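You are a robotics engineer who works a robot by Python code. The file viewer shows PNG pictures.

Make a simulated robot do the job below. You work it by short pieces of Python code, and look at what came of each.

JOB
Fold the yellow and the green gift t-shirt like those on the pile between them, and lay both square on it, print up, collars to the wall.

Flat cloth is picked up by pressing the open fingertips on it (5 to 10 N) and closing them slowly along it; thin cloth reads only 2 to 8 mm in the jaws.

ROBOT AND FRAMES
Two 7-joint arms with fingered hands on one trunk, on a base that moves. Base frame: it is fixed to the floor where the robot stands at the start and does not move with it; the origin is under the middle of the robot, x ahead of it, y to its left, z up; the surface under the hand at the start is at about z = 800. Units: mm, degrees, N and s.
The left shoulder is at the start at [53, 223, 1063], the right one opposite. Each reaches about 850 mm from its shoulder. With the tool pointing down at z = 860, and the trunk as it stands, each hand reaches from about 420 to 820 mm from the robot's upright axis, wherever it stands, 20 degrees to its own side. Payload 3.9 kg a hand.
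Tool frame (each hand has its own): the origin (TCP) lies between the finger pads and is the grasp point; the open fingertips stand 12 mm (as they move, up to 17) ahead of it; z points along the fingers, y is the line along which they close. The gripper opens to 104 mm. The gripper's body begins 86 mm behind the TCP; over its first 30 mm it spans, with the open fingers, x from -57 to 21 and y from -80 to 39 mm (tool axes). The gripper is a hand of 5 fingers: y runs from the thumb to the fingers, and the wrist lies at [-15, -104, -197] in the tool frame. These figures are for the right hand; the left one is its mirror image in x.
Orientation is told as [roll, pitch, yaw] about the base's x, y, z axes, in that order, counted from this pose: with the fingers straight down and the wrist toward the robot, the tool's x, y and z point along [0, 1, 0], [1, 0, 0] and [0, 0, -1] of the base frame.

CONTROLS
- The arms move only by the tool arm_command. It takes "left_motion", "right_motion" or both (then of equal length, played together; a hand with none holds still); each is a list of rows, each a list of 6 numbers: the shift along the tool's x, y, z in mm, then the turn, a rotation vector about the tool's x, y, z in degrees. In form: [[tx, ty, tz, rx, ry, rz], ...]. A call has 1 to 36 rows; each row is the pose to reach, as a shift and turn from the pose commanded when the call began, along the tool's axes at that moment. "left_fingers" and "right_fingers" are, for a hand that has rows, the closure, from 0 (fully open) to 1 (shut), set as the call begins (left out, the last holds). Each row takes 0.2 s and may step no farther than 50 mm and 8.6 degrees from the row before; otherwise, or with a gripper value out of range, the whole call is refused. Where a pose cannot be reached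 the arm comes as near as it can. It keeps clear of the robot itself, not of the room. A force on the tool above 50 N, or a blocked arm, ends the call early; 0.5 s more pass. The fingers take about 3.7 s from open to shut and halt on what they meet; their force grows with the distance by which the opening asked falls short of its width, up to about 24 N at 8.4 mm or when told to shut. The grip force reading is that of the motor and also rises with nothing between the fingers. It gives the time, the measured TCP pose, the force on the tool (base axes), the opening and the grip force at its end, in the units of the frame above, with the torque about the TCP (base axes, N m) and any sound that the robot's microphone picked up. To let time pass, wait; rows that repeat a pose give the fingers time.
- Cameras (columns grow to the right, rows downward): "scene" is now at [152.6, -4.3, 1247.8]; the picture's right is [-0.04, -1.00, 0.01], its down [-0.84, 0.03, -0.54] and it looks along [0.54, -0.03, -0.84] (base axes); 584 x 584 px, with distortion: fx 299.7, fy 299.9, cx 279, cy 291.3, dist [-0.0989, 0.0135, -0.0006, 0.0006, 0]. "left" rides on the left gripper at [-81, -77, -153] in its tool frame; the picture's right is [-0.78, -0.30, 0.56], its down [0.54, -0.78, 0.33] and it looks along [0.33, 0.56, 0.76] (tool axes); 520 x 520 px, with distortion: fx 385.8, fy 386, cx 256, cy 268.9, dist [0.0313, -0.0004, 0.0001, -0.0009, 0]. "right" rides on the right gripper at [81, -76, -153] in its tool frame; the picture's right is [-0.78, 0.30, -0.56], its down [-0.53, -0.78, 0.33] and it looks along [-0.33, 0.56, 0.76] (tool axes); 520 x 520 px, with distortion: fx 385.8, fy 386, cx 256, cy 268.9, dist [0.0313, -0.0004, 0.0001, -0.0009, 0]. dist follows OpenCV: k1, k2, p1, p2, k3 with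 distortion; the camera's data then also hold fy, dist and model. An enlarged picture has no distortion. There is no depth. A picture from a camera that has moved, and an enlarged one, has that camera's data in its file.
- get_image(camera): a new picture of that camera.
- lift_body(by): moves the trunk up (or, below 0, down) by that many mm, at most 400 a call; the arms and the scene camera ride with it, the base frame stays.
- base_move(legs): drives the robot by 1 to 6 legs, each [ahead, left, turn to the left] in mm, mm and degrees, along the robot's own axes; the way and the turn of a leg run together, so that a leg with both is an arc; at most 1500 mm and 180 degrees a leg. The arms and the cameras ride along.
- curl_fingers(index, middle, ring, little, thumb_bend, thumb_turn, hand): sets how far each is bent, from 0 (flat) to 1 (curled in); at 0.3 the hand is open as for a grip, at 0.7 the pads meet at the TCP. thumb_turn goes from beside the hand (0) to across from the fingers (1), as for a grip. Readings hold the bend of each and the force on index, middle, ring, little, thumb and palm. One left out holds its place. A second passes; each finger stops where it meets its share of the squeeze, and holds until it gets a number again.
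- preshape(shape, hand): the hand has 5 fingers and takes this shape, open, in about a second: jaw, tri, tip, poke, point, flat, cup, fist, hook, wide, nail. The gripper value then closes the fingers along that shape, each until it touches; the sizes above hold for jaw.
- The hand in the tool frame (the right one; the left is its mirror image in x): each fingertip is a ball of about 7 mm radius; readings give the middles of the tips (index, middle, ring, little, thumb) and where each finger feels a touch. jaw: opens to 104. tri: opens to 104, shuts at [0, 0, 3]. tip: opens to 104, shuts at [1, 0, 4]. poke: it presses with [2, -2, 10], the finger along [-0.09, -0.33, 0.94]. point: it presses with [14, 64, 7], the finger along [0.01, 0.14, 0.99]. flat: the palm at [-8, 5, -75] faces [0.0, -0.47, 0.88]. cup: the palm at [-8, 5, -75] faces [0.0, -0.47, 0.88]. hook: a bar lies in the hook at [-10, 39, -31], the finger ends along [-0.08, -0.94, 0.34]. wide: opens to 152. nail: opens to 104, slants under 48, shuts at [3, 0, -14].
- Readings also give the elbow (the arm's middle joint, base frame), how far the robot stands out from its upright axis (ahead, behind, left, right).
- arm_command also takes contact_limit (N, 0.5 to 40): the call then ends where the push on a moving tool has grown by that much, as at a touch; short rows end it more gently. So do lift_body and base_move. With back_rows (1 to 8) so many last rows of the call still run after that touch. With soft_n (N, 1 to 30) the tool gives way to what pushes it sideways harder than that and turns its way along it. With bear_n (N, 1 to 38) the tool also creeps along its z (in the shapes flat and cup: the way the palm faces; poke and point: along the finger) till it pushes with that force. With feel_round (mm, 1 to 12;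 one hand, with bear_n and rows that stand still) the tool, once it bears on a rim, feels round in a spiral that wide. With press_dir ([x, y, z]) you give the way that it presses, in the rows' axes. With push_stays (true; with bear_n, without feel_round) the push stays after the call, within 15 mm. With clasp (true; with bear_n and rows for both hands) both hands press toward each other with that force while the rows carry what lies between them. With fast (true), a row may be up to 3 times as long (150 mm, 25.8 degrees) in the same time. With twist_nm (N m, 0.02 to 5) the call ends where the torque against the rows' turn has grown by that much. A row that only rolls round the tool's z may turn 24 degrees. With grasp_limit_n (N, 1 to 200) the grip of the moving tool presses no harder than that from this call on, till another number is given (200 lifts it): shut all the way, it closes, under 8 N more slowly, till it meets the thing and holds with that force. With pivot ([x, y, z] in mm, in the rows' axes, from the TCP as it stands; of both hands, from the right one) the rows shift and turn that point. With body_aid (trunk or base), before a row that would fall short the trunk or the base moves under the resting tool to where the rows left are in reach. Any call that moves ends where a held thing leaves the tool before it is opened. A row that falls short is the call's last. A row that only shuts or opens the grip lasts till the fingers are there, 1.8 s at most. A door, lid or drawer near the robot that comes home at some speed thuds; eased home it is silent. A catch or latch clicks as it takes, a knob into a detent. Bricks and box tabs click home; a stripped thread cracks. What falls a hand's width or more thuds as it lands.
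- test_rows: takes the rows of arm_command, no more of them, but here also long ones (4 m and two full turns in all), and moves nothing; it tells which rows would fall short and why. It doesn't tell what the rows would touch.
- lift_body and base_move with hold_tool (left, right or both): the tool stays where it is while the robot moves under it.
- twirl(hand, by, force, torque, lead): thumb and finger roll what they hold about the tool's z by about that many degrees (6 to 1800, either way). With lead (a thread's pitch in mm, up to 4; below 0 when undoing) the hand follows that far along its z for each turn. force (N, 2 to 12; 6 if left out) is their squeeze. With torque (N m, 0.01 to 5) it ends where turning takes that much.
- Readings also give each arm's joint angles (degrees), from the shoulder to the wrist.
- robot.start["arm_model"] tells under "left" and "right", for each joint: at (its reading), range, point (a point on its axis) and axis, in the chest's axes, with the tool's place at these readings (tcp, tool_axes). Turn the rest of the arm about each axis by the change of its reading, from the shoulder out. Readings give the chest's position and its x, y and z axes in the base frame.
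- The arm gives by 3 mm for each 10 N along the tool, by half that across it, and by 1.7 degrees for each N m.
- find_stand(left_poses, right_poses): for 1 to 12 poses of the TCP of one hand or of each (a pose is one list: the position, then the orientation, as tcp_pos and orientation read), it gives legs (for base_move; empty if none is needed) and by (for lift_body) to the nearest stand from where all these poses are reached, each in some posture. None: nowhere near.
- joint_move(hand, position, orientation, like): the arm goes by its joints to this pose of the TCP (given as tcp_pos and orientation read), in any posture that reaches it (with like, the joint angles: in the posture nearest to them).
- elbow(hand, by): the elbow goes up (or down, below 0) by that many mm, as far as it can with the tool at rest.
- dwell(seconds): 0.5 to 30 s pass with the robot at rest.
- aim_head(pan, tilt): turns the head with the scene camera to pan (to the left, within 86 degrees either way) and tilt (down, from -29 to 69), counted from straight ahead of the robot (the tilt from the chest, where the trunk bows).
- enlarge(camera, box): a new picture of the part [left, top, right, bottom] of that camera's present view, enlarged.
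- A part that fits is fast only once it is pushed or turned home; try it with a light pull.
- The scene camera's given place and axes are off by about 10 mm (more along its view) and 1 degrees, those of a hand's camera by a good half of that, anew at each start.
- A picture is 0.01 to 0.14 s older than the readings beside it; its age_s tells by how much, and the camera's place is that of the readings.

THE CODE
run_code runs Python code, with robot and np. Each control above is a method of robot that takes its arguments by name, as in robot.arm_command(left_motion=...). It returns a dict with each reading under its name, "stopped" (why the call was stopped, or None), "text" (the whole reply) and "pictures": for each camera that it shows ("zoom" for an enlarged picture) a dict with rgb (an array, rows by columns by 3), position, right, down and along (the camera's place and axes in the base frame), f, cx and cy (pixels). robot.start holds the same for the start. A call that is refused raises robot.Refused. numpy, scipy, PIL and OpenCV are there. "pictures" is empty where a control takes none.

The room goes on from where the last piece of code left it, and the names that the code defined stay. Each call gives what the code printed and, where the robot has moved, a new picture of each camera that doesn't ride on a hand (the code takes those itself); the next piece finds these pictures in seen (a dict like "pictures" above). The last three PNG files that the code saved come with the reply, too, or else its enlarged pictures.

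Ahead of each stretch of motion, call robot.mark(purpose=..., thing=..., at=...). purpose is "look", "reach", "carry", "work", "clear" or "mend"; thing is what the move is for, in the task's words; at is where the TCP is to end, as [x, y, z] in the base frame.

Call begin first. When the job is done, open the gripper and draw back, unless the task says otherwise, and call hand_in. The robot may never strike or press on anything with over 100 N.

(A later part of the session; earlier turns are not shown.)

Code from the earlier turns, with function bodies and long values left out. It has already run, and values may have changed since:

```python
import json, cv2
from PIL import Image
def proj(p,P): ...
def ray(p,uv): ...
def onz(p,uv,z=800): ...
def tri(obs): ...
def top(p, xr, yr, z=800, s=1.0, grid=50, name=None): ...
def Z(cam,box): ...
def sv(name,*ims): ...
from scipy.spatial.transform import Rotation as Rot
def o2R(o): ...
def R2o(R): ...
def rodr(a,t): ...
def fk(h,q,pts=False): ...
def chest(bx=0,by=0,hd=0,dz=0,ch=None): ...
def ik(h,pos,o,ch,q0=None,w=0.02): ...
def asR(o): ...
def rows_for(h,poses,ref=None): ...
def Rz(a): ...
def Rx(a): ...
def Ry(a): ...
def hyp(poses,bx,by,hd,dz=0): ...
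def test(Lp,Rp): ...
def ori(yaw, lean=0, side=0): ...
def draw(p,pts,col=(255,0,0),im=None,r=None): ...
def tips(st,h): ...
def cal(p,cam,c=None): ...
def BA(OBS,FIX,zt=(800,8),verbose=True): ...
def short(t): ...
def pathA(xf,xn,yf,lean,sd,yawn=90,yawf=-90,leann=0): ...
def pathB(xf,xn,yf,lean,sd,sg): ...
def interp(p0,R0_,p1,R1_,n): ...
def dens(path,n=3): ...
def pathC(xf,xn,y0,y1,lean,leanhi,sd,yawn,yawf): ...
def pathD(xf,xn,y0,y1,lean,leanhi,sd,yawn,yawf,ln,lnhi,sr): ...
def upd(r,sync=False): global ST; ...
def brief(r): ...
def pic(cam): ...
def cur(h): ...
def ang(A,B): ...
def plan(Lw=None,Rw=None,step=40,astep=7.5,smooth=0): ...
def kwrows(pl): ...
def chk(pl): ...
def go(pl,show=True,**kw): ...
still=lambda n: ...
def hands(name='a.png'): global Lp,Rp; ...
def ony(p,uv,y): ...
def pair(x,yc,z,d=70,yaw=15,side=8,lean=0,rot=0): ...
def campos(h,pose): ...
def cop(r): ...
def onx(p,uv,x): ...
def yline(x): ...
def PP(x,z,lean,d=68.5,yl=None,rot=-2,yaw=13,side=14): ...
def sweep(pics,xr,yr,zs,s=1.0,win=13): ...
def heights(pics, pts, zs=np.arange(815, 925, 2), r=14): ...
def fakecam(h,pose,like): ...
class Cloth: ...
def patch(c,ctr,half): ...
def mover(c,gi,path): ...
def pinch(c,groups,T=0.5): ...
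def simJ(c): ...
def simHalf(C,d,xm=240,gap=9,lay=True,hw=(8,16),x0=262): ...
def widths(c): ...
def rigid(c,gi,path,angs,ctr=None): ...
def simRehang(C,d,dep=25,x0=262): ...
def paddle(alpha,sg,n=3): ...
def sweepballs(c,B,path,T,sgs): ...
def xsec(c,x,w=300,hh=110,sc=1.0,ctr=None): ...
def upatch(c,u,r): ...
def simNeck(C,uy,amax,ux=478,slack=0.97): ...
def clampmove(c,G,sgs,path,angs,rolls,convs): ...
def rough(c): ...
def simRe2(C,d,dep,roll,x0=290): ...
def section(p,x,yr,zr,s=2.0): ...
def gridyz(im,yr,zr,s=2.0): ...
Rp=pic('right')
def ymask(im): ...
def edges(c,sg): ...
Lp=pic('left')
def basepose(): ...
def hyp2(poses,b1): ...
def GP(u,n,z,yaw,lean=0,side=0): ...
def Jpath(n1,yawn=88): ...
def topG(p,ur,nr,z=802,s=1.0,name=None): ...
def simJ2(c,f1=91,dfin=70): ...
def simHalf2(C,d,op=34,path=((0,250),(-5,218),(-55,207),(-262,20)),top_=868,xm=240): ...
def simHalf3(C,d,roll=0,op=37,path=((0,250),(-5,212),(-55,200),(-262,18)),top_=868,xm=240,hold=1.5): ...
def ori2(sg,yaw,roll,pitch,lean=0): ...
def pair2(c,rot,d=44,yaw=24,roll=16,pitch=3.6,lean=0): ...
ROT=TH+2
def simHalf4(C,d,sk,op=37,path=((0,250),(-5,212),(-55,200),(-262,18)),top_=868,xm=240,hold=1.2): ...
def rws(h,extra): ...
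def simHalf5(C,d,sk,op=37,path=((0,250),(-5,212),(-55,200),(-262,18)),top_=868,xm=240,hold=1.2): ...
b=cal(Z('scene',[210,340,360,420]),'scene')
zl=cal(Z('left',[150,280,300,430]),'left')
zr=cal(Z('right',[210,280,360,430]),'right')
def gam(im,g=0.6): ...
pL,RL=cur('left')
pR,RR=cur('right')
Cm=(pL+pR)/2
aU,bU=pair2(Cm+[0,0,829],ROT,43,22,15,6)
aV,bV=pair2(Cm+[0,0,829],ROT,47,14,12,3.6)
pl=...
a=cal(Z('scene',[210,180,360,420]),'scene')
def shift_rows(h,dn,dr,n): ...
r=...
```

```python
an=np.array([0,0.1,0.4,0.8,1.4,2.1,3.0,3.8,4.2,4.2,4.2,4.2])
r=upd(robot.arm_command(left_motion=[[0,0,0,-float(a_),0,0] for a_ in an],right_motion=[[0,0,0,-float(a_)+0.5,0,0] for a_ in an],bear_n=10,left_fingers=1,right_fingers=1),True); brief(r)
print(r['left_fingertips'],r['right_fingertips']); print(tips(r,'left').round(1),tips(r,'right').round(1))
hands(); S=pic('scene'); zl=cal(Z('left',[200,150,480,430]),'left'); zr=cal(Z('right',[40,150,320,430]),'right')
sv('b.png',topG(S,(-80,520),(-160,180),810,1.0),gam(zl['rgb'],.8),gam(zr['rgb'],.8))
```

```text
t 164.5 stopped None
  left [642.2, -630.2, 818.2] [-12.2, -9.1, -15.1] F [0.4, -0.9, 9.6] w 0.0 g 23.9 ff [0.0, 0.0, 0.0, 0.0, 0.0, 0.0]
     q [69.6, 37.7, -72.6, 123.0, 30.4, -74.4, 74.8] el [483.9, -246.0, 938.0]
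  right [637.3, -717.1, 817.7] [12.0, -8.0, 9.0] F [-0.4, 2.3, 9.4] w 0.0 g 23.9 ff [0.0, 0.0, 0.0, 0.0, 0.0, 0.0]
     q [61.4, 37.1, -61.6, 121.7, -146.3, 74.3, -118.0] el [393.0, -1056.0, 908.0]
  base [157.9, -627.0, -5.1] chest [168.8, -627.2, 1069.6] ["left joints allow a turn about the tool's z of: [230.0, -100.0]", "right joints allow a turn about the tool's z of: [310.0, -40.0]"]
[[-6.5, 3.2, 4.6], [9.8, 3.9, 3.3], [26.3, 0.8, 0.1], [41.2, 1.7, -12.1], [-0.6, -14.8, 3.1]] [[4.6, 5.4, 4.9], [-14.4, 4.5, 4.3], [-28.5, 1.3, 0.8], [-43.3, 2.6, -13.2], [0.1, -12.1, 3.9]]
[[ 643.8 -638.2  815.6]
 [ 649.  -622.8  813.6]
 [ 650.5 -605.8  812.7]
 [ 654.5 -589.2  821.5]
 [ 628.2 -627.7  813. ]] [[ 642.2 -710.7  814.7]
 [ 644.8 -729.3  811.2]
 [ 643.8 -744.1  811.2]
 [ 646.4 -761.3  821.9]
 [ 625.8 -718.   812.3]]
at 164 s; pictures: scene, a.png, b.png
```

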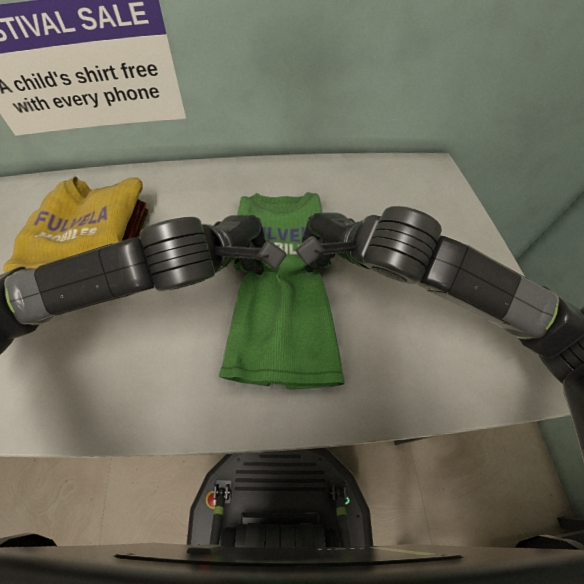

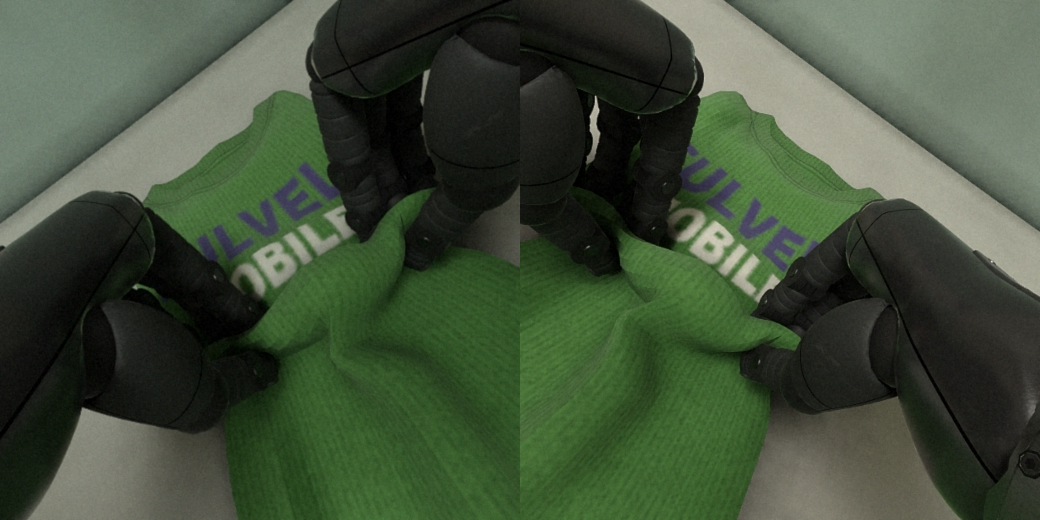

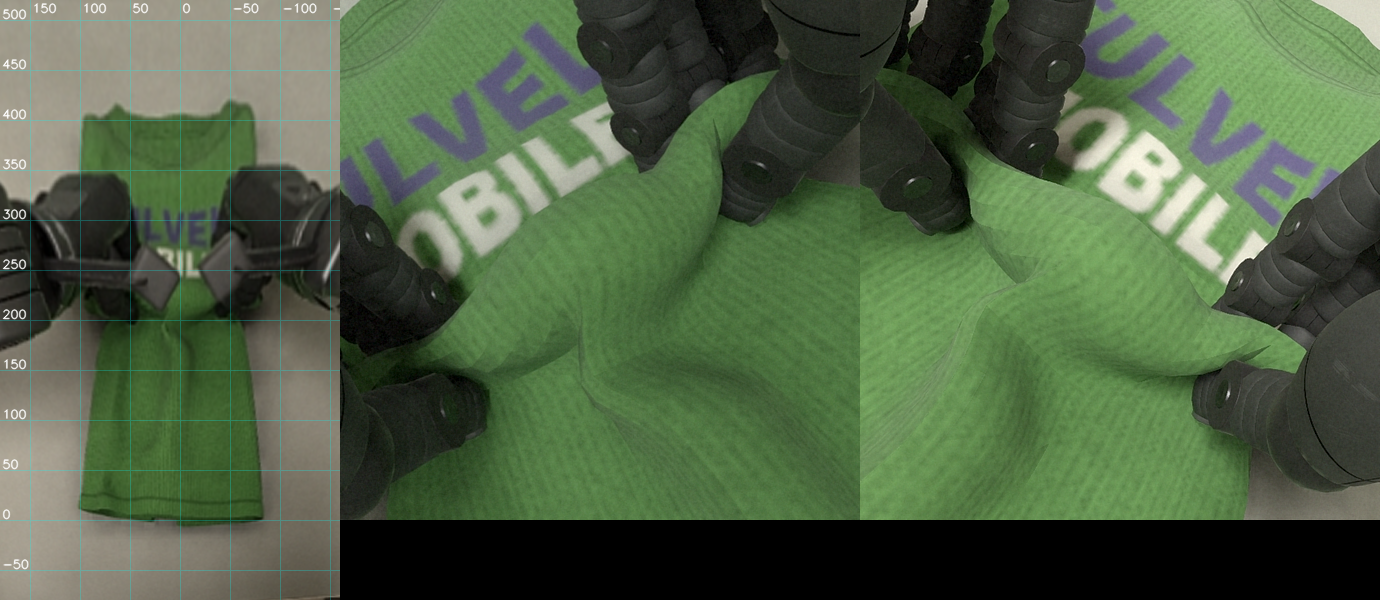

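```python
pL,RL=cur('left'); pR,RR=cur('right'); Cm=(pL+pR)/2; Cm[2]=0; dG=np.linalg.norm(pL-pR)/2; print(Cm,dG)
def PG(c,z,rot=ROT,d=45,lean=0,yaw=14,roll=12.5): return pair2([c[0],c[1],z],rot,d,yaw,roll,7,lean)
W=[PG(Cm,832,d=44.5),PG(Cm,890,d=45,lean=1)]
robot.mark(purpose='carry',thing='green t-shirt, lift by the half fold',at=[655,-630,1130])
pl=plan([w[0] for w in W],[w[1] for w in W],step=[7,14]); print(chk(pl)); r=go(pl)
print(r['left_fingertips'],r['right_fingertips'])
hands(); a=cal(Z('scene',[190,150,380,380]),'scene'); sv('b.png',gam(a['rgb'],0.75))
```

```text
[ 639.75 -673.65    0.  ] 43.519736901778245
every row is in reach
t 167.1 stopped None
  left [643.1, -628.2, 884.1] [-12.3, -7.5, -15.6] F [-0.2, -0.8, 0.2] w 0.0 g 24.1 ff [0.0, 0.0, 0.0, 0.1, 0.1, 0.0]
     q [77.0, 36.8, -66.6, 124.1, 42.7, -81.3, 72.0] el [500.0, -251.0, 971.0]
  right [637.8, -720.0, 883.9] [12.3, -7.2, 9.5] F [-0.4, 0.7, -0.2] w 0.0 g 24.2 ff [0.1, 0.0, 0.1, 0.0, 0.1, 0.0]
     q [69.8, 36.5, -57.5, 123.0, -135.6, 81.5, -118.7] el [416.0, -1056.0, 942.0]
  base [157.9, -627.1, -5.1] chest [170.8, -627.8, 1069.6] ["left joints allow a turn about the tool's z of: [230.0, -100.0]", "right joints allow a turn about the tool's z of: [310.0, -40.0]"]
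[[-6.5, 3.2, 4.6], [10.3, 3.6, 3.7], [27.3, -1.1, -1.3], [41.2, 1.7, -12.1], [-1.2, -14.1, 3.2]] [[6.9, 5.4, 5.3], [-7.6, 5.2, 5.9], [-28.0, -0.1, -0.1], [-43.3, 2.6, -13.2], [2.2, -11.6, 3.7]]
at 167 s; pictures: scene, a.png, b.png
```

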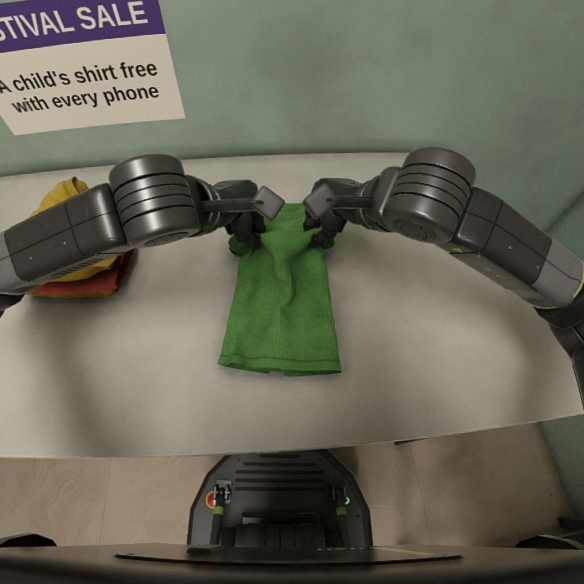

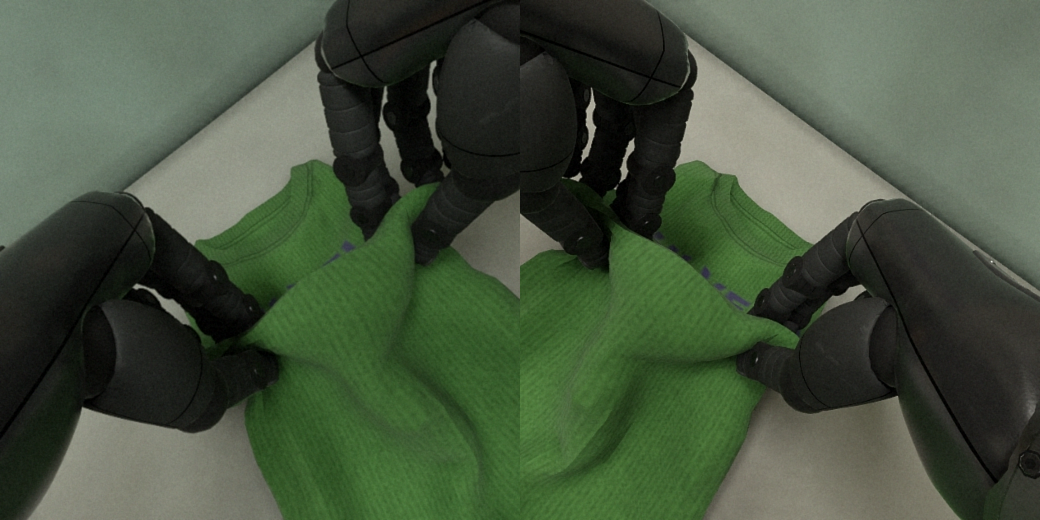

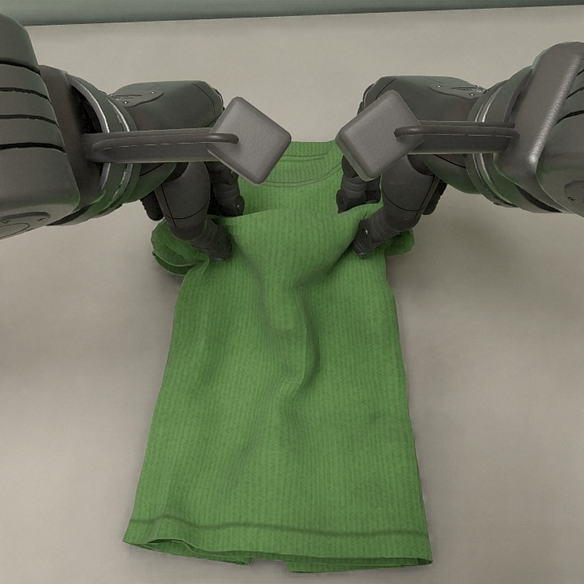

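```python
W=[PG(Cm+[2,0,0],1020,d=45.5,lean=4),PG(Cm+[12,0,0],1142,d=45.5,lean=9)]
pl=plan([w[0] for w in W],[w[1] for w in W],step=[16,18]); print(chk(pl)); r=go(pl)
hands(); a=cal(Z('scene',[170,30,400,260]),'scene'); sv('b.png',gam(a['rgb'],0.75))
```

```text
every row is in reach
t 170.7 stopped None
  left [654.3, -628.6, 1142.7] [-10.5, -15.5, -16.0] F [0.1, -0.7, 0.0] w 0.0 g 23.9 ff [0.0, 0.0, 0.0, 0.1, 0.0, 0.0]
     q [106.6, 27.9, -52.1, 109.5, 64.4, -97.5, 63.3] el [532.0, -295.9, 1118.0]
  right [648.5, -719.8, 1142.5] [10.7, -15.7, 9.6] F [-0.4, 0.3, -0.2] w 0.0 g 24.1 ff [0.0, 0.0, 0.0, 0.0, 0.0, 0.0]
     q [101.1, 26.7, -44.9, 109.1, -116.8, 99.0, -123.7] el [473.0, -1014.0, 1092.0]
  base [157.9, -627.1, -5.1] chest [170.7, -627.8, 1069.7] ["left joints allow a turn about the tool's z of: [160.0, -150.0]", "right joints allow a turn about the tool's z of: [160.0, -40.0]"]
at 172 s; pictures: scene, a.png, b.png
```

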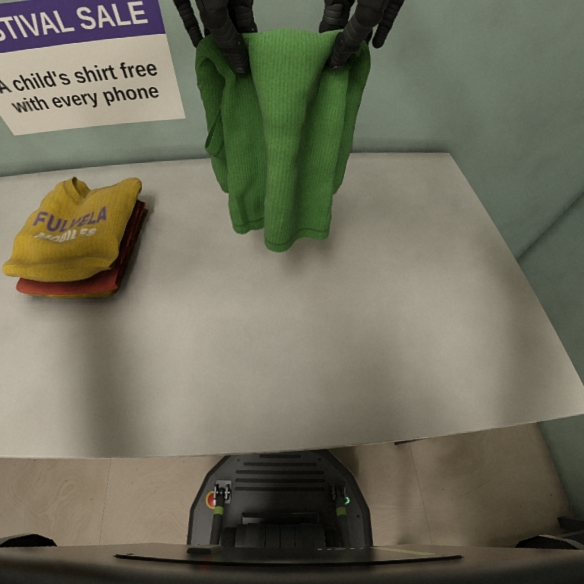

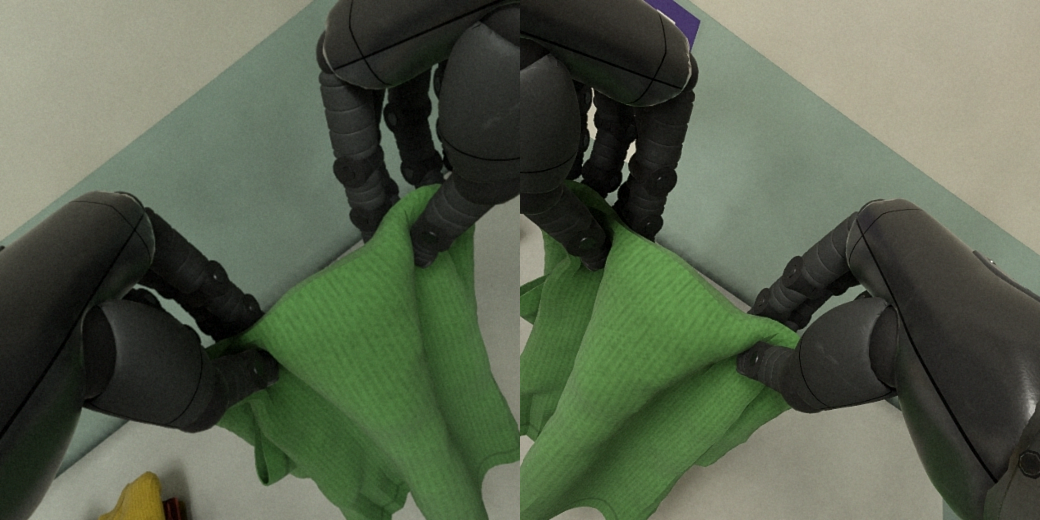

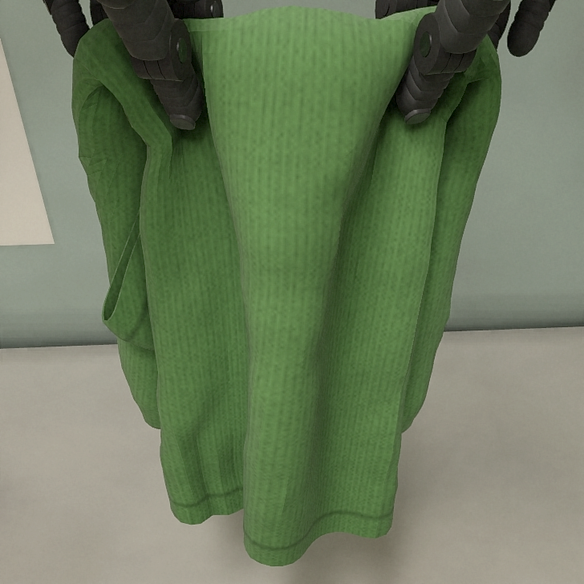

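```python
b0=basepose(); b1=(160,-272,-2.0); print(b0)
dv=Rz(-(b0[2]+b1[2])/2)@[b1[0]-b0[0],b1[1]-b0[1],0]; print(dv)
robot.mark(purpose='carry',thing='green t-shirt to the pile',at=[657,-246,1142])
r=upd(robot.base_move(legs=[[float(dv[0]),float(dv[1]),float(b1[2]-b0[2])]]),True); brief(r); print(basepose())
hands()
```

```text
(np.float64(155.2618180113519), -627.8, np.float64(-5.11886577381475))
[-17.36039967 355.40780364   0.        ]
t 174.8 stopped None
  left [657.6, -245.9, 1141.7] [-10.5, -15.5, -12.6] F [-0.2, -0.8, 0.3] w 0.0 g 24.4 ff [0.0, 0.0, 0.0, 0.0, 0.0, 0.0]
     q [106.5, 28.0, -52.1, 109.7, 64.4, -97.5, 63.4] el [516.0, 79.0, 1117.0]
  right [657.4, -337.3, 1142.0] [10.7, -15.7, 12.9] F [-0.4, 0.4, -0.3] w 0.0 g 24.2 ff [0.1, 0.1, 0.0, 0.0, 0.1, 0.1]
     q [101.0, 26.7, -44.9, 109.2, -116.9, 98.9, -123.6] el [499.0, -642.0, 1091.0]
  base [158.9, -273.0, -1.7] chest [175.2, -272.9, 1069.7] []
(np.float64(159.70792189230474), -272.9, np.float64(-1.8319125877513154))
at 176 s; pictures: scene, a.png
```

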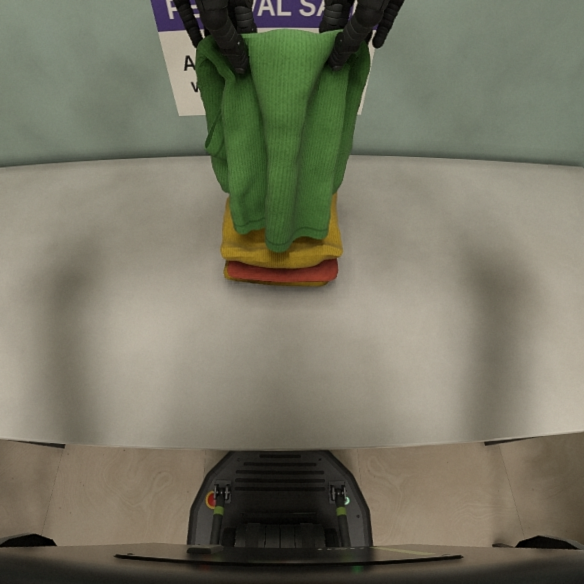

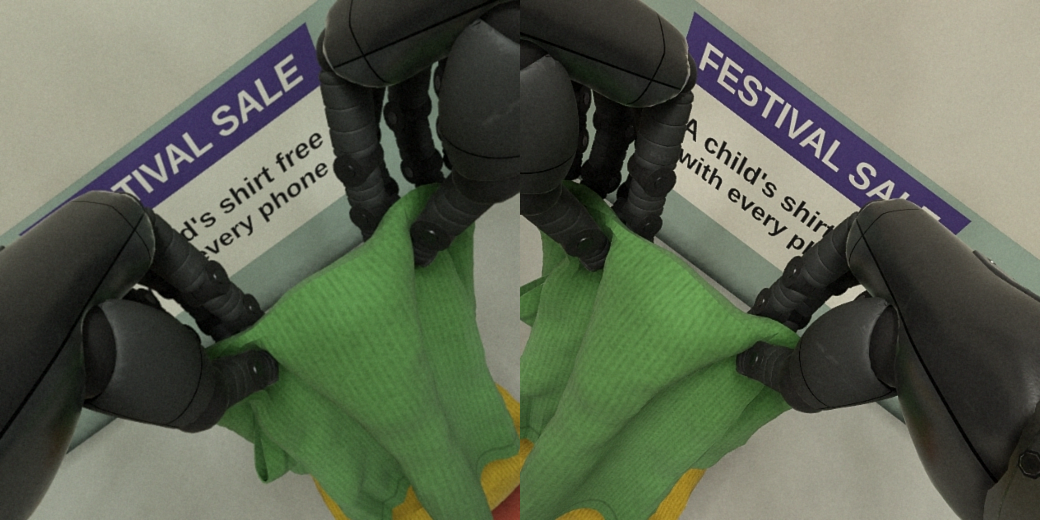

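```python
a=cal(Z('scene',[170,30,400,260]),'scene')
for nm,uv in [('crest',(275,566)),('hemL',(180,520)),('hemR',(385,533)),('shL',(152,428)),('shR',(405,428)),('slv',(105,325)),('ridgeL',(75,70)),('ridgeR',(500,90))]:
    print(nm,[onz(a,uv,zz).round() for zz in ((918,930) if nm[0] in 'ch' else (940,955) if nm[:2]=='sh' else (1020,1040) if nm=='slv' else (1120,1135))])
sv('a.png',gam(a['rgb'],.8))
def PH(x,z,lean,yaw=14,roll=12.5,d=45.5,dy=0,rot=-2): return pair2([x,yline(x)+dy,z],rot,d,yaw,roll,7,lean)
for yaw,roll in [(14,12.5),(22,6),(26,4),(28,2)]:
    print(yaw,roll,[np.linalg.norm(campos('left',w[0])-campos('right',w[1])).round() for w in [PH(800,1100,le,yaw,roll) for le in (5,15,25)]])
W=[PH(770,1138,14,20,8),PH(885,1128,18,25,4),PH(870,1095,18,25,4),PH(835,1078,18,25,4),PH(645,905,14,18,9)]
print(chk(plan([w[0] for w in W],[w[1] for w in W],step=25)))
```

```text
crest [array([ 586., -280.,  918.]), array([ 577., -279.,  930.])]
hemL [array([ 626., -219.,  918.]), array([ 615., -221.,  930.])]
hemR [array([ 612., -351.,  918.]), array([ 601., -348.,  930.])]
shL [array([ 689., -200.,  940.]), array([ 671., -204.,  955.])]
shR [array([ 685., -369.,  940.]), array([ 667., -365.,  955.])]
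slv [array([ 679., -187., 1020.]), array([ 647., -194., 1040.])]
ridgeL [array([ 723., -189., 1120.]), array([ 676., -199., 1135.])]
ridgeR [array([ 697., -385., 1120.]), array([ 652., -372., 1135.])]
14 12.5 [np.float64(43.0), np.float64(43.0), np.float64(43.0)]
22 6 [np.float64(40.0), np.float64(40.0), np.float64(40.0)]
26 4 [np.float64(46.0), np.float64(46.0), np.float64(46.0)]
28 2 [np.float64(45.0), np.float64(45.0), np.float64(45.0)]
every row is in reach
at 176 s; pictures: scene, a.png
```

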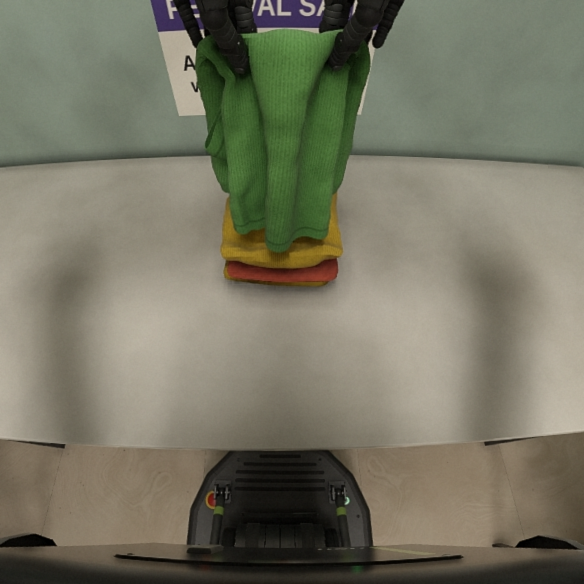

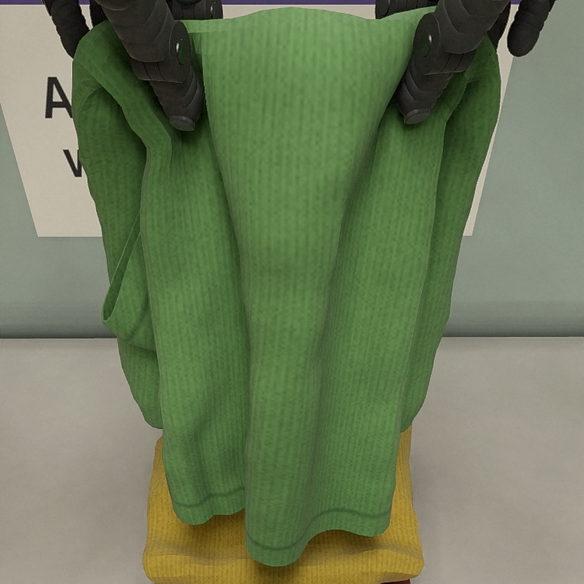

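```python
W=[PH(770,1140,14,19,9,46,-3),PH(893,1132,19,24,5,46,-5)]
robot.mark(purpose='carry',thing='green t-shirt to the far edge of the pile',at=list(W[-1][0][0].round()))
pl=plan([w[0] for w in W],[w[1] for w in W],step=[18,15],smooth=1); c=chk(pl); print(c)
if c.startswith('every'):
    r=go(pl); hands(); a=cal(Z('scene',[170,0,400,300]),'scene'); sv('b.png',gam(a['rgb'],0.8),top(a,(580,900),(-440,-150),z=862,s=1.8))
```

```text
every row is in reach
t 179.6 stopped None
  left [893.9, -257.4, 1132.5] [3.1, -24.3, -27.8] F [0.3, -1.9, -0.2] w 0.0 g 24.0 ff [0.0, 0.0, 0.0, 0.0, 0.0, 0.0]
     q [105.5, 13.5, -57.5, 58.6, 57.2, -63.9, 15.7] el [540.0, -2.0, 1114.0]
  right [890.9, -348.7, 1132.3] [-3.1, -24.5, 23.5] F [-0.2, 1.1, -0.3] w 0.0 g 24.2 ff [0.0, 0.0, 0.0, 0.0, 0.0, 0.0]
     q [103.8, 14.2, -53.9, 60.1, -125.3, 65.7, -165.2] el [522.0, -573.0, 1105.0]
  base [158.9, -272.9, -1.7] chest [176.5, -273.5, 1069.2] ["left joints allow a turn about the tool's z of: [40.0, -80.0]", "right joints allow a turn about the tool's z of: [80.0, 0.0]"]
at 181 s; pictures: scene, a.png, b.png
```

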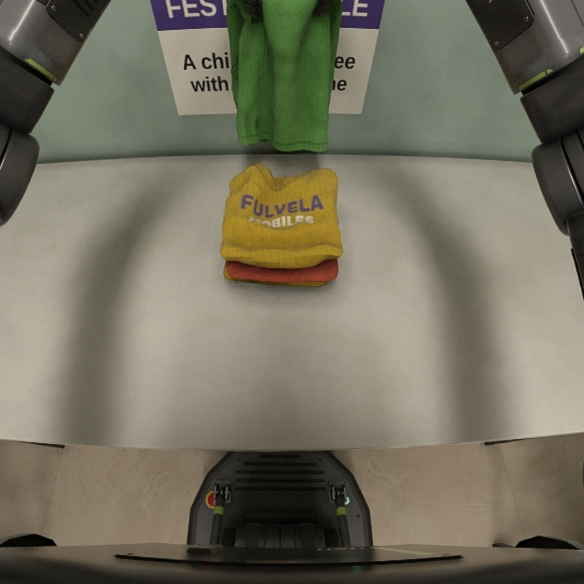

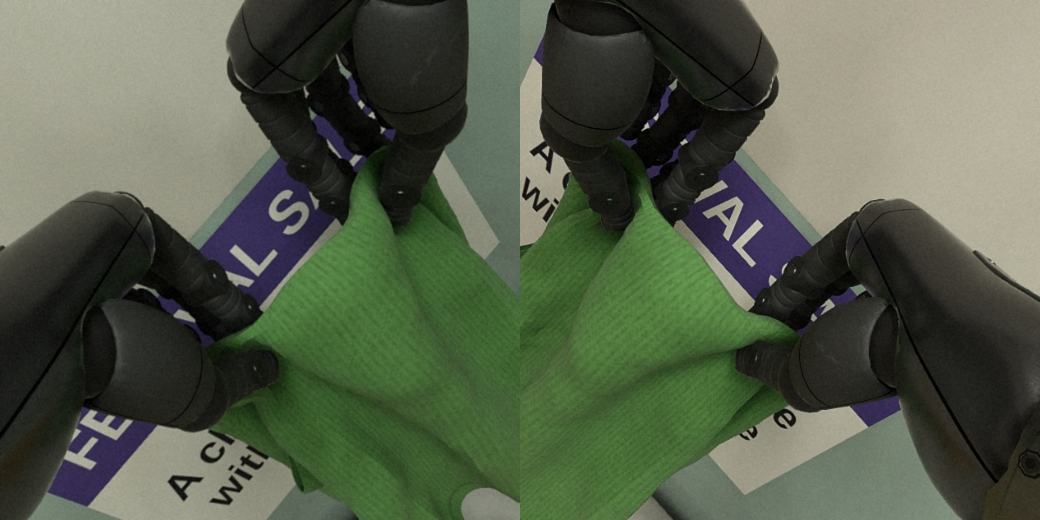

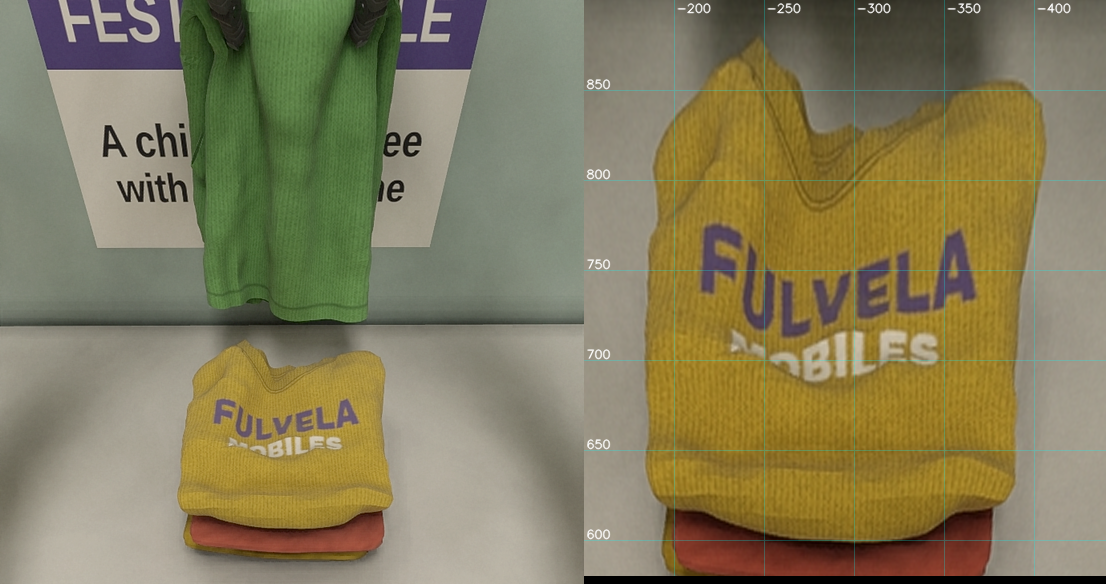

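```python
for uv in [(212,305),(256,300),(290,319),(330,320),(366,318)]: print(uv,[onz(a,uv,zz).round() for zz in (905,915)])
W=[PH(893,1108,19,24,5,46,-4),PH(850,1089,19,24,5,46,-4),PH(748,994,17,22,6.5,46,-3),PH(646,906,14,17,9.5,45.5,-2)]
pl=plan([w[0] for w in W],[w[1] for w in W],step=[10,12,14,13],smooth=1); c=chk(pl); print(len(pl['left']),c)
```

```text
(212, 305) [array([ 880., -212.,  905.]), array([ 863., -214.,  915.])]
(256, 300) [array([ 888., -262.,  905.]), array([ 872., -262.,  915.])]
(290, 319) [array([ 852., -299.,  905.]), array([ 836., -298.,  915.])]
(330, 320) [array([ 849., -343.,  905.]), array([ 833., -341.,  915.])]
(366, 318) [array([ 851., -383.,  905.]), array([ 836., -380.,  915.])]
28 every row is in reach
at 182 s; pictures: scene
```

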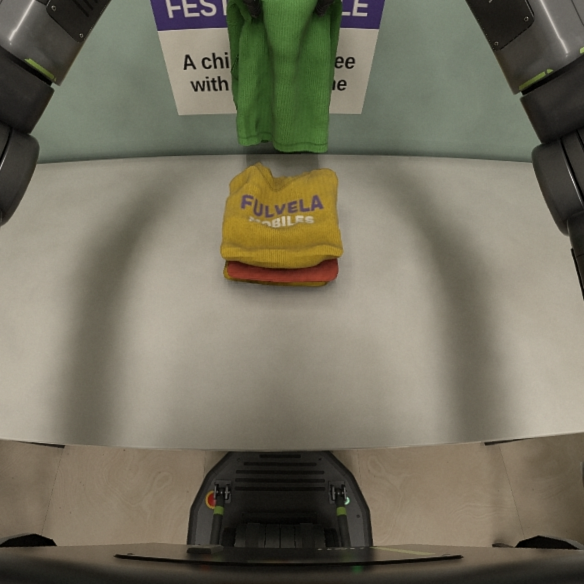

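```python
W=[PH(890,1111,19,24,5,46,-3),PH(848,1091,19,24,5,46,-3),PH(748,997,17,22,6.5,46,-2),PH(647,908,14,17,9.5,45.5,-1)]
robot.mark(purpose='carry',thing='green t-shirt, lay it halved on the pile',at=list(W[-1][0][0].round()))
pl=plan([w[0] for w in W],[w[1] for w in W],step=[10,12,14,13],smooth=1); c=chk(pl); print(len(pl['left']),c)
if c.startswith('every'):
    r=go(pl); hands(); a=cal(Z('scene',[195,125,375,305]),'scene'); sv('b.png',gam(a['rgb'],0.8),top(a,(580,900),(-440,-150),z=890,s=1.8))
```

```text
28 every row is in reach
t 187.7 stopped None
  left [649.2, -244.6, 907.5] [-5.5, -20.4, -18.6] F [0.7, -1.1, 0.3] w 0.0 g 24.7 ff [0.0, 0.1, 0.0, 0.0, 0.0, 0.0]
     q [74.0, 37.8, -65.4, 130.3, 29.6, -80.4, 66.3] el [474.0, 127.0, 960.0]
  right [644.7, -336.2, 908.8] [5.6, -20.2, 14.8] F [-0.1, 0.1, -0.2] w 0.0 g 23.6 ff [0.0, 0.1, 0.0, 0.1, 0.0, 0.0]
     q [69.1, 36.5, -59.6, 130.8, -150.7, 82.7, -117.9] el [442.0, -686.0, 939.0]
  base [158.9, -272.9, -1.7] chest [174.6, -273.3, 1070.1] ["left joints allow a turn about the tool's z of: [240.0, -40.0]", "right joints allow a turn about the tool's z of: [40.0, -40.0]"]
at 190 s; pictures: scene, a.png, b.png
```

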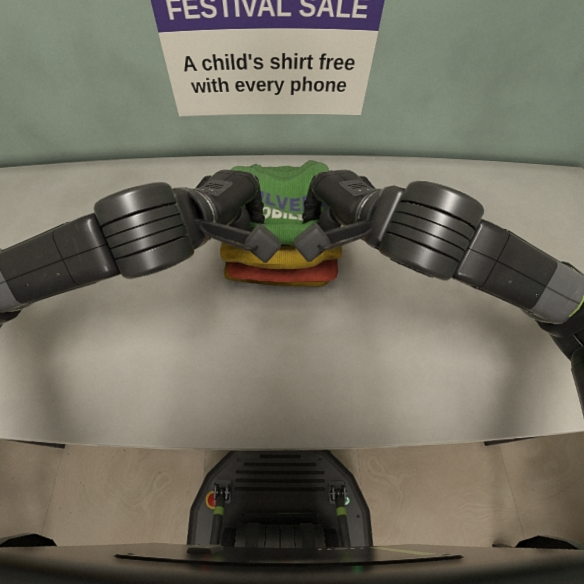

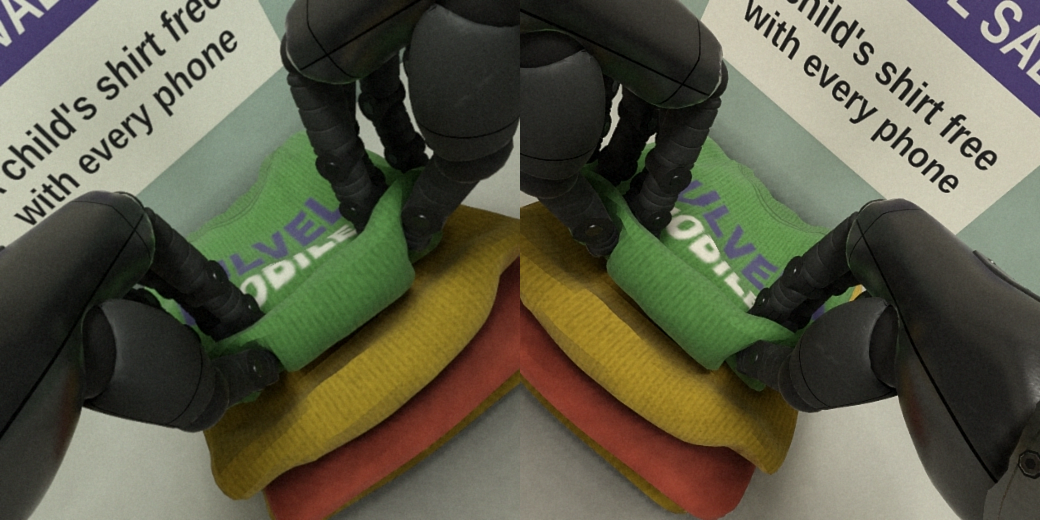

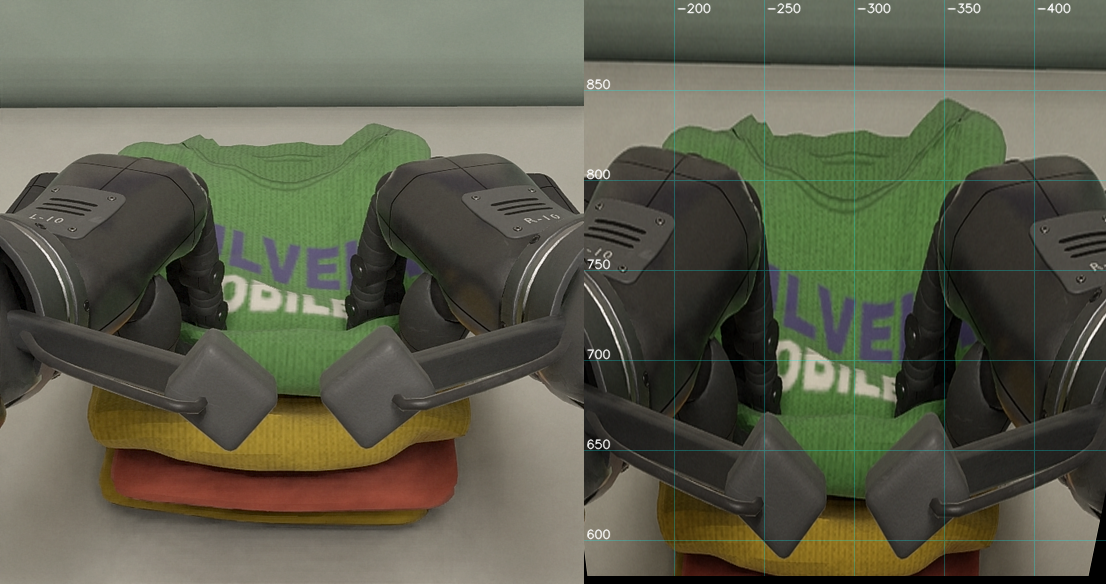

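```python
for le,yw,ro in [(24,17,9.5),(30,20,9),(35,20,9),(30,17,12),(36,22,10),(40,25,8)]:
    W=[PH(644,902,le,yw,ro,45.5,-1),PH(610,908,le,yw,ro,47,-1),PH(585,935,le-4,yw+3,ro,54,-1)]
    pl=plan([w[0] for w in W],[w[1] for w in W],step=10,astep=4); print(le,yw,ro,np.linalg.norm(campos('left',W[0][0])-campos('right',W[0][1])).round(),chk(pl))
```

```text
24 17 9.5 38.0 left hand would fall short: row 11 (row 11: joint 4 at its end (1 is at the shoulder); short by 11.0 mm and 1.0 degrees | right hand would fall short: row 4, 5, 6, 11 (row 4: joint 5 at its end (1 is at the shoulder); short by 6.0 mm and 1.0 degrees
30 20 9 47.0 left hand would fall short: row 11, 12, 13 (row 11: joint 4 at its end (1 is at the shoulder); short by 8.0 mm and 1.0 degrees | right hand would fall short: row 4, 5, 6, 7, 8, 9, 10, 11, 12, 13 (row 4: joint 5 at its end (1 is at the shoulder); short by 1.0 mm and 3.0 degrees
35 20 9 47.0 left hand would fall short: row 11, 12, 13, 14 (row 11: joint 4 at its end (1 is at the shoulder); short by 4.0 mm and 0.0 degrees | right hand would fall short: row 4, 5, 6, 7, 8, 9, 10, 11, 12, 13, 14 (row 4: joint 5 at its end (1 is at the shoulder); short by 2.0 mm and 4.0 degrees
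30 17 12 51.0 left hand would fall short: row 10, 11, 12 (row 10: joint 4 at its end (1 is at the shoulder); short by 9.0 mm and 1.0 degrees | right hand would fall short: row 4, 5, 6, 7, 8, 9, 10, 11, 12 (row 4: joint 5 at its end (1 is at the shoulder); short by 3.0 mm and 6.0 degrees
36 22 10 59.0 left hand would fall short: row 11, 12, 13, 14 (row 11: joint 4 at its end (1 is at the shoulder); short by 4.0 mm and 0.0 degrees | right hand would fall short: row 4, 5, 6, 7, 8, 9, 10, 11, 12, 13, 14 (row 4: joint 5 at its end (1 is at the shoulder); short by 2.0 mm and 4.0 degrees
40 25 8 61.0 left hand would fall short: row 12, 13, 14, 15 (row 12: joint 4 at its end (1 is at the shoulder); short by 5.0 mm and 1.0 degrees | right hand would fall short: row 4, 5, 6, 7, 8, 9, 10, 11, 12, 13, 14, 15 (row 4: joint 5 at its end (1 is at the shoulder); short by 2.0 mm and 4.0 degrees
at 195 s; pictures: scene
```

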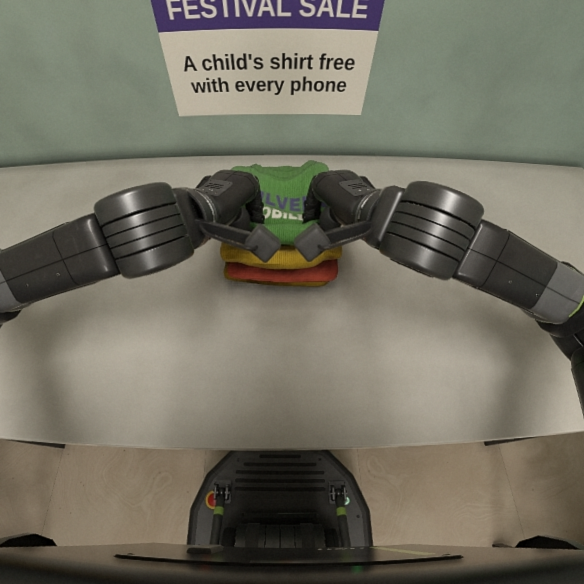

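```python
robot.mark(purpose='clear',thing='green t-shirt',at=[610,-120,985])
W=[PH(645,904,20,19,9,45.5,-1)]
pl=plan([w[0] for w in W],[w[1] for w in W],step=4,astep=2.5); print(chk(pl)); r=go(pl)
d=[(0,0,20),(2,0,20),(5,0,20),(9,0,19.5),(13,1,19),(18,2,18.5),(23,4,18),(29,7,17),(35,12,16),(41,20,14),(45,32,12)]
WW=[PH(645-a_,904+b_,le,19+i*0.3,9,45.5+i*0.3,-1) for i,(a_,b_,le) in enumerate(d)]
pl={'left':[w[0] for w in WW],'right':[w[1] for w in WW]}
EL=(np.array([612,-110,995.]),ori(-38,8,12)); ER=(np.array([608,-470,995.]),ori(34,8,-12))
pl['left']+=interp(*pl['left'][-1],*EL,6); pl['right']+=interp(*pl['right'][-1],*ER,6)
c=chk(pl); print(c)
if c.startswith('every'):
    r=go(pl,left_fingers=0.68,right_fingers=0.68); hands(); a=cal(Z('scene',[195,125,375,305]),'scene'); sv('b.png',gam(a['rgb'],0.8),top(a,(580,900),(-440,-150),z=890,s=1.8))
```

```text
every row is in reach
t 196.3 stopped None
  left [646.3, -244.2, 904.0] [-2.2, -25.7, -22.0] F [1.1, -1.0, 0.5] w 0.0 g 24.1 ff [0.0, 0.1, 0.1, 0.1, 0.1, 0.1]
     q [71.7, 39.4, -67.5, 133.1, 21.6, -77.5, 65.2] el [465.0, 134.0, 952.0]
  right [643.5, -335.2, 903.8] [2.0, -25.6, 18.1] F [-0.3, 0.1, 0.0] w 0.0 g 24.1 ff [0.0, 0.1, 0.0, 0.0, 0.0, 0.0]
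     q [66.9, 37.9, -62.3, 133.2, -159.0, 79.3, -118.9] el [433.0, -692.0, 932.0]
  base [158.9, -272.9, -1.7] chest [174.5, -273.3, 1070.1] ["left joints allow a turn about the tool's z of: [240.0, -40.0]", "right joints allow a turn about the tool's z of: [310.0, -40.0]"]
every row is in reach
t 200.9 stopped None
  left [612.1, -110.0, 994.8] [-5.0, -14.0, -36.4] F [-0.2, 0.1, 0.5] w 33.8 g 0.1 ff [0.0, 0.1, 0.0, 0.0, 0.0, 0.1]
     q [79.6, 66.7, -46.8, 128.3, 82.4, -66.5, 27.4] el [369.0, 239.0, 1031.0]
  right [608.1, -471.1, 994.1] [5.7, -13.6, 32.4] F [-0.3, -0.1, 0.1] w 35.0 g 0.0 ff [0.0, 0.0, 0.0, 0.0, 0.0, 0.1]
     q [72.9, 63.8, -38.7, 126.2, -98.0, 70.4, -155.1] el [343.0, -791.0, 1011.0]
  base [158.9, -272.9, -1.7] chest [174.1, -273.4, 1069.6] ["left joints allow a turn about the tool's z of: [200.0, -140.0]", "right joints allow a turn about the tool's z of: [340.0, -10.0]"]
at 201 s; pictures: scene, a.png, b.png
```

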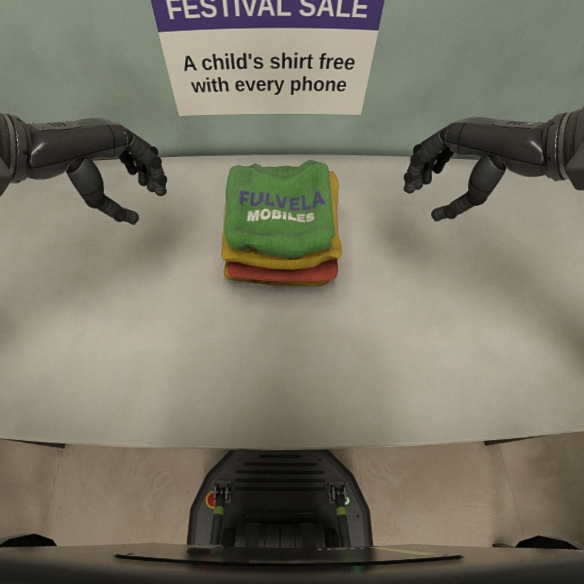

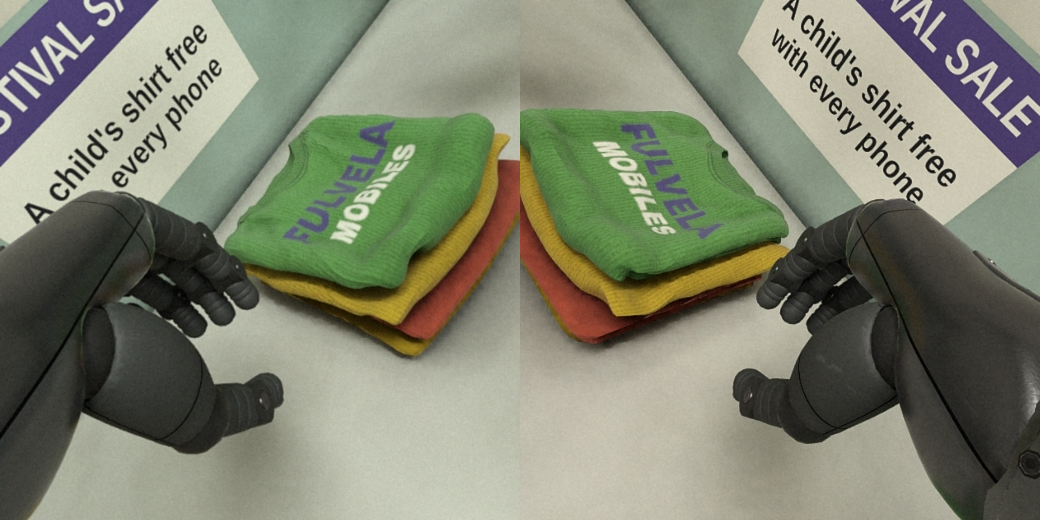

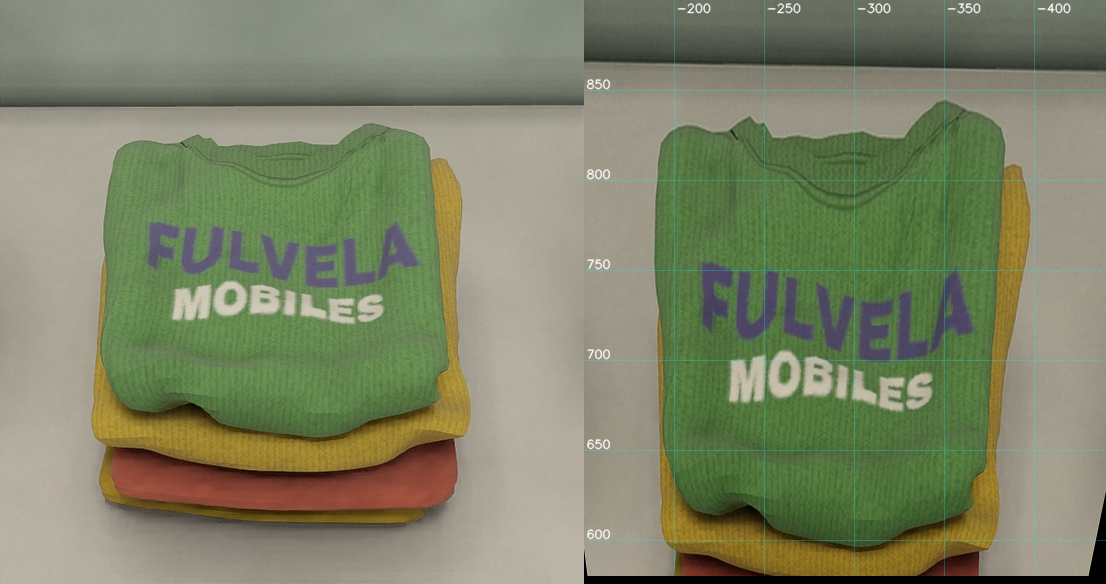

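```python
zl=cal(Z('left',[210,70,520,380]),'left'); zr=cal(Z('right',[0,70,310,380]),'right')
sv('a.png',gam(cv2.resize(zl['rgb'],None,fx=1.4,fy=1.4),.8),gam(cv2.resize(zr['rgb'],None,fx=1.4,fy=1.4),.8))
for o in heights([a,zl,zr],[(162,240),(205,250),(280,262),(325,265),(400,250),(195,302),(280,303),(365,305),(288,183)],zs=np.arange(860,935,2)): print(o)
def gmask(im):
    im=im.astype(int); return (im[...,1]>im[...,0]*1.15)&(im[...,1]>im[...,2]*1.35)&(im[...,1]>45)
def amask(im):
    im=im.astype(int); return (im.max(2)-im.min(2))>0.33*im.max(2)
rows=[]; yr=(-440,-130); zr_=(800,930)
for x in [650,730,790,825]:
    m=[amask(section(p,x,yr,zr_)) for p in (a,Lp,Rp)]
    rows.append(gridyz((np.stack(m,-1)*170+20).astype(np.uint8),yr,zr_))
Image.fromarray(np.vstack([np.hstack(rows[:2]),np.hstack(rows[2:])])).save('b.png')
sv('c.png',top(a,(560,900),(-440,-150),z=833,s=1.6),top(a,(560,900),(-440,-150),z=860,s=1.6),top(a,(560,900),(-440,-150),z=885,s=1.6))
```

```text
((162, 240), [(array([ 727., -224.,  900.]), 0.64), (array([ 727., -224.,  900.]), 0.69)])
((205, 250), [(array([ 721., -248.,  898.]), 0.8), (array([ 723., -248.,  896.]), 0.72)])
((280, 262), [(array([ 720., -289.,  890.]), 0.48), (array([ 720., -289.,  890.]), 0.63)])
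((325, 265), [(array([ 719., -314.,  888.]), 0.75), (array([ 719., -314.,  888.]), 0.72)])
((400, 250), [(array([ 707., -353.,  908.]), 0.46), (array([ 711., -353.,  904.]), 0.55)])
((195, 302), [(array([ 683., -243.,  896.]), 0.78), (array([ 685., -243.,  894.]), 0.82)])
((280, 303), [(array([ 679., -288.,  898.]), 0.68), (array([ 681., -288.,  896.]), 0.76)])
((365, 305), [(array([ 685., -334.,  890.]), 0.43), (array([ 683., -333.,  892.]), 0.71)])
((288, 183), [(array([ 763., -295.,  908.]), 0.38), (array([ 766., -295.,  906.]), 0.38)])
at 201 s; pictures: a.png, b.png, c.png
```

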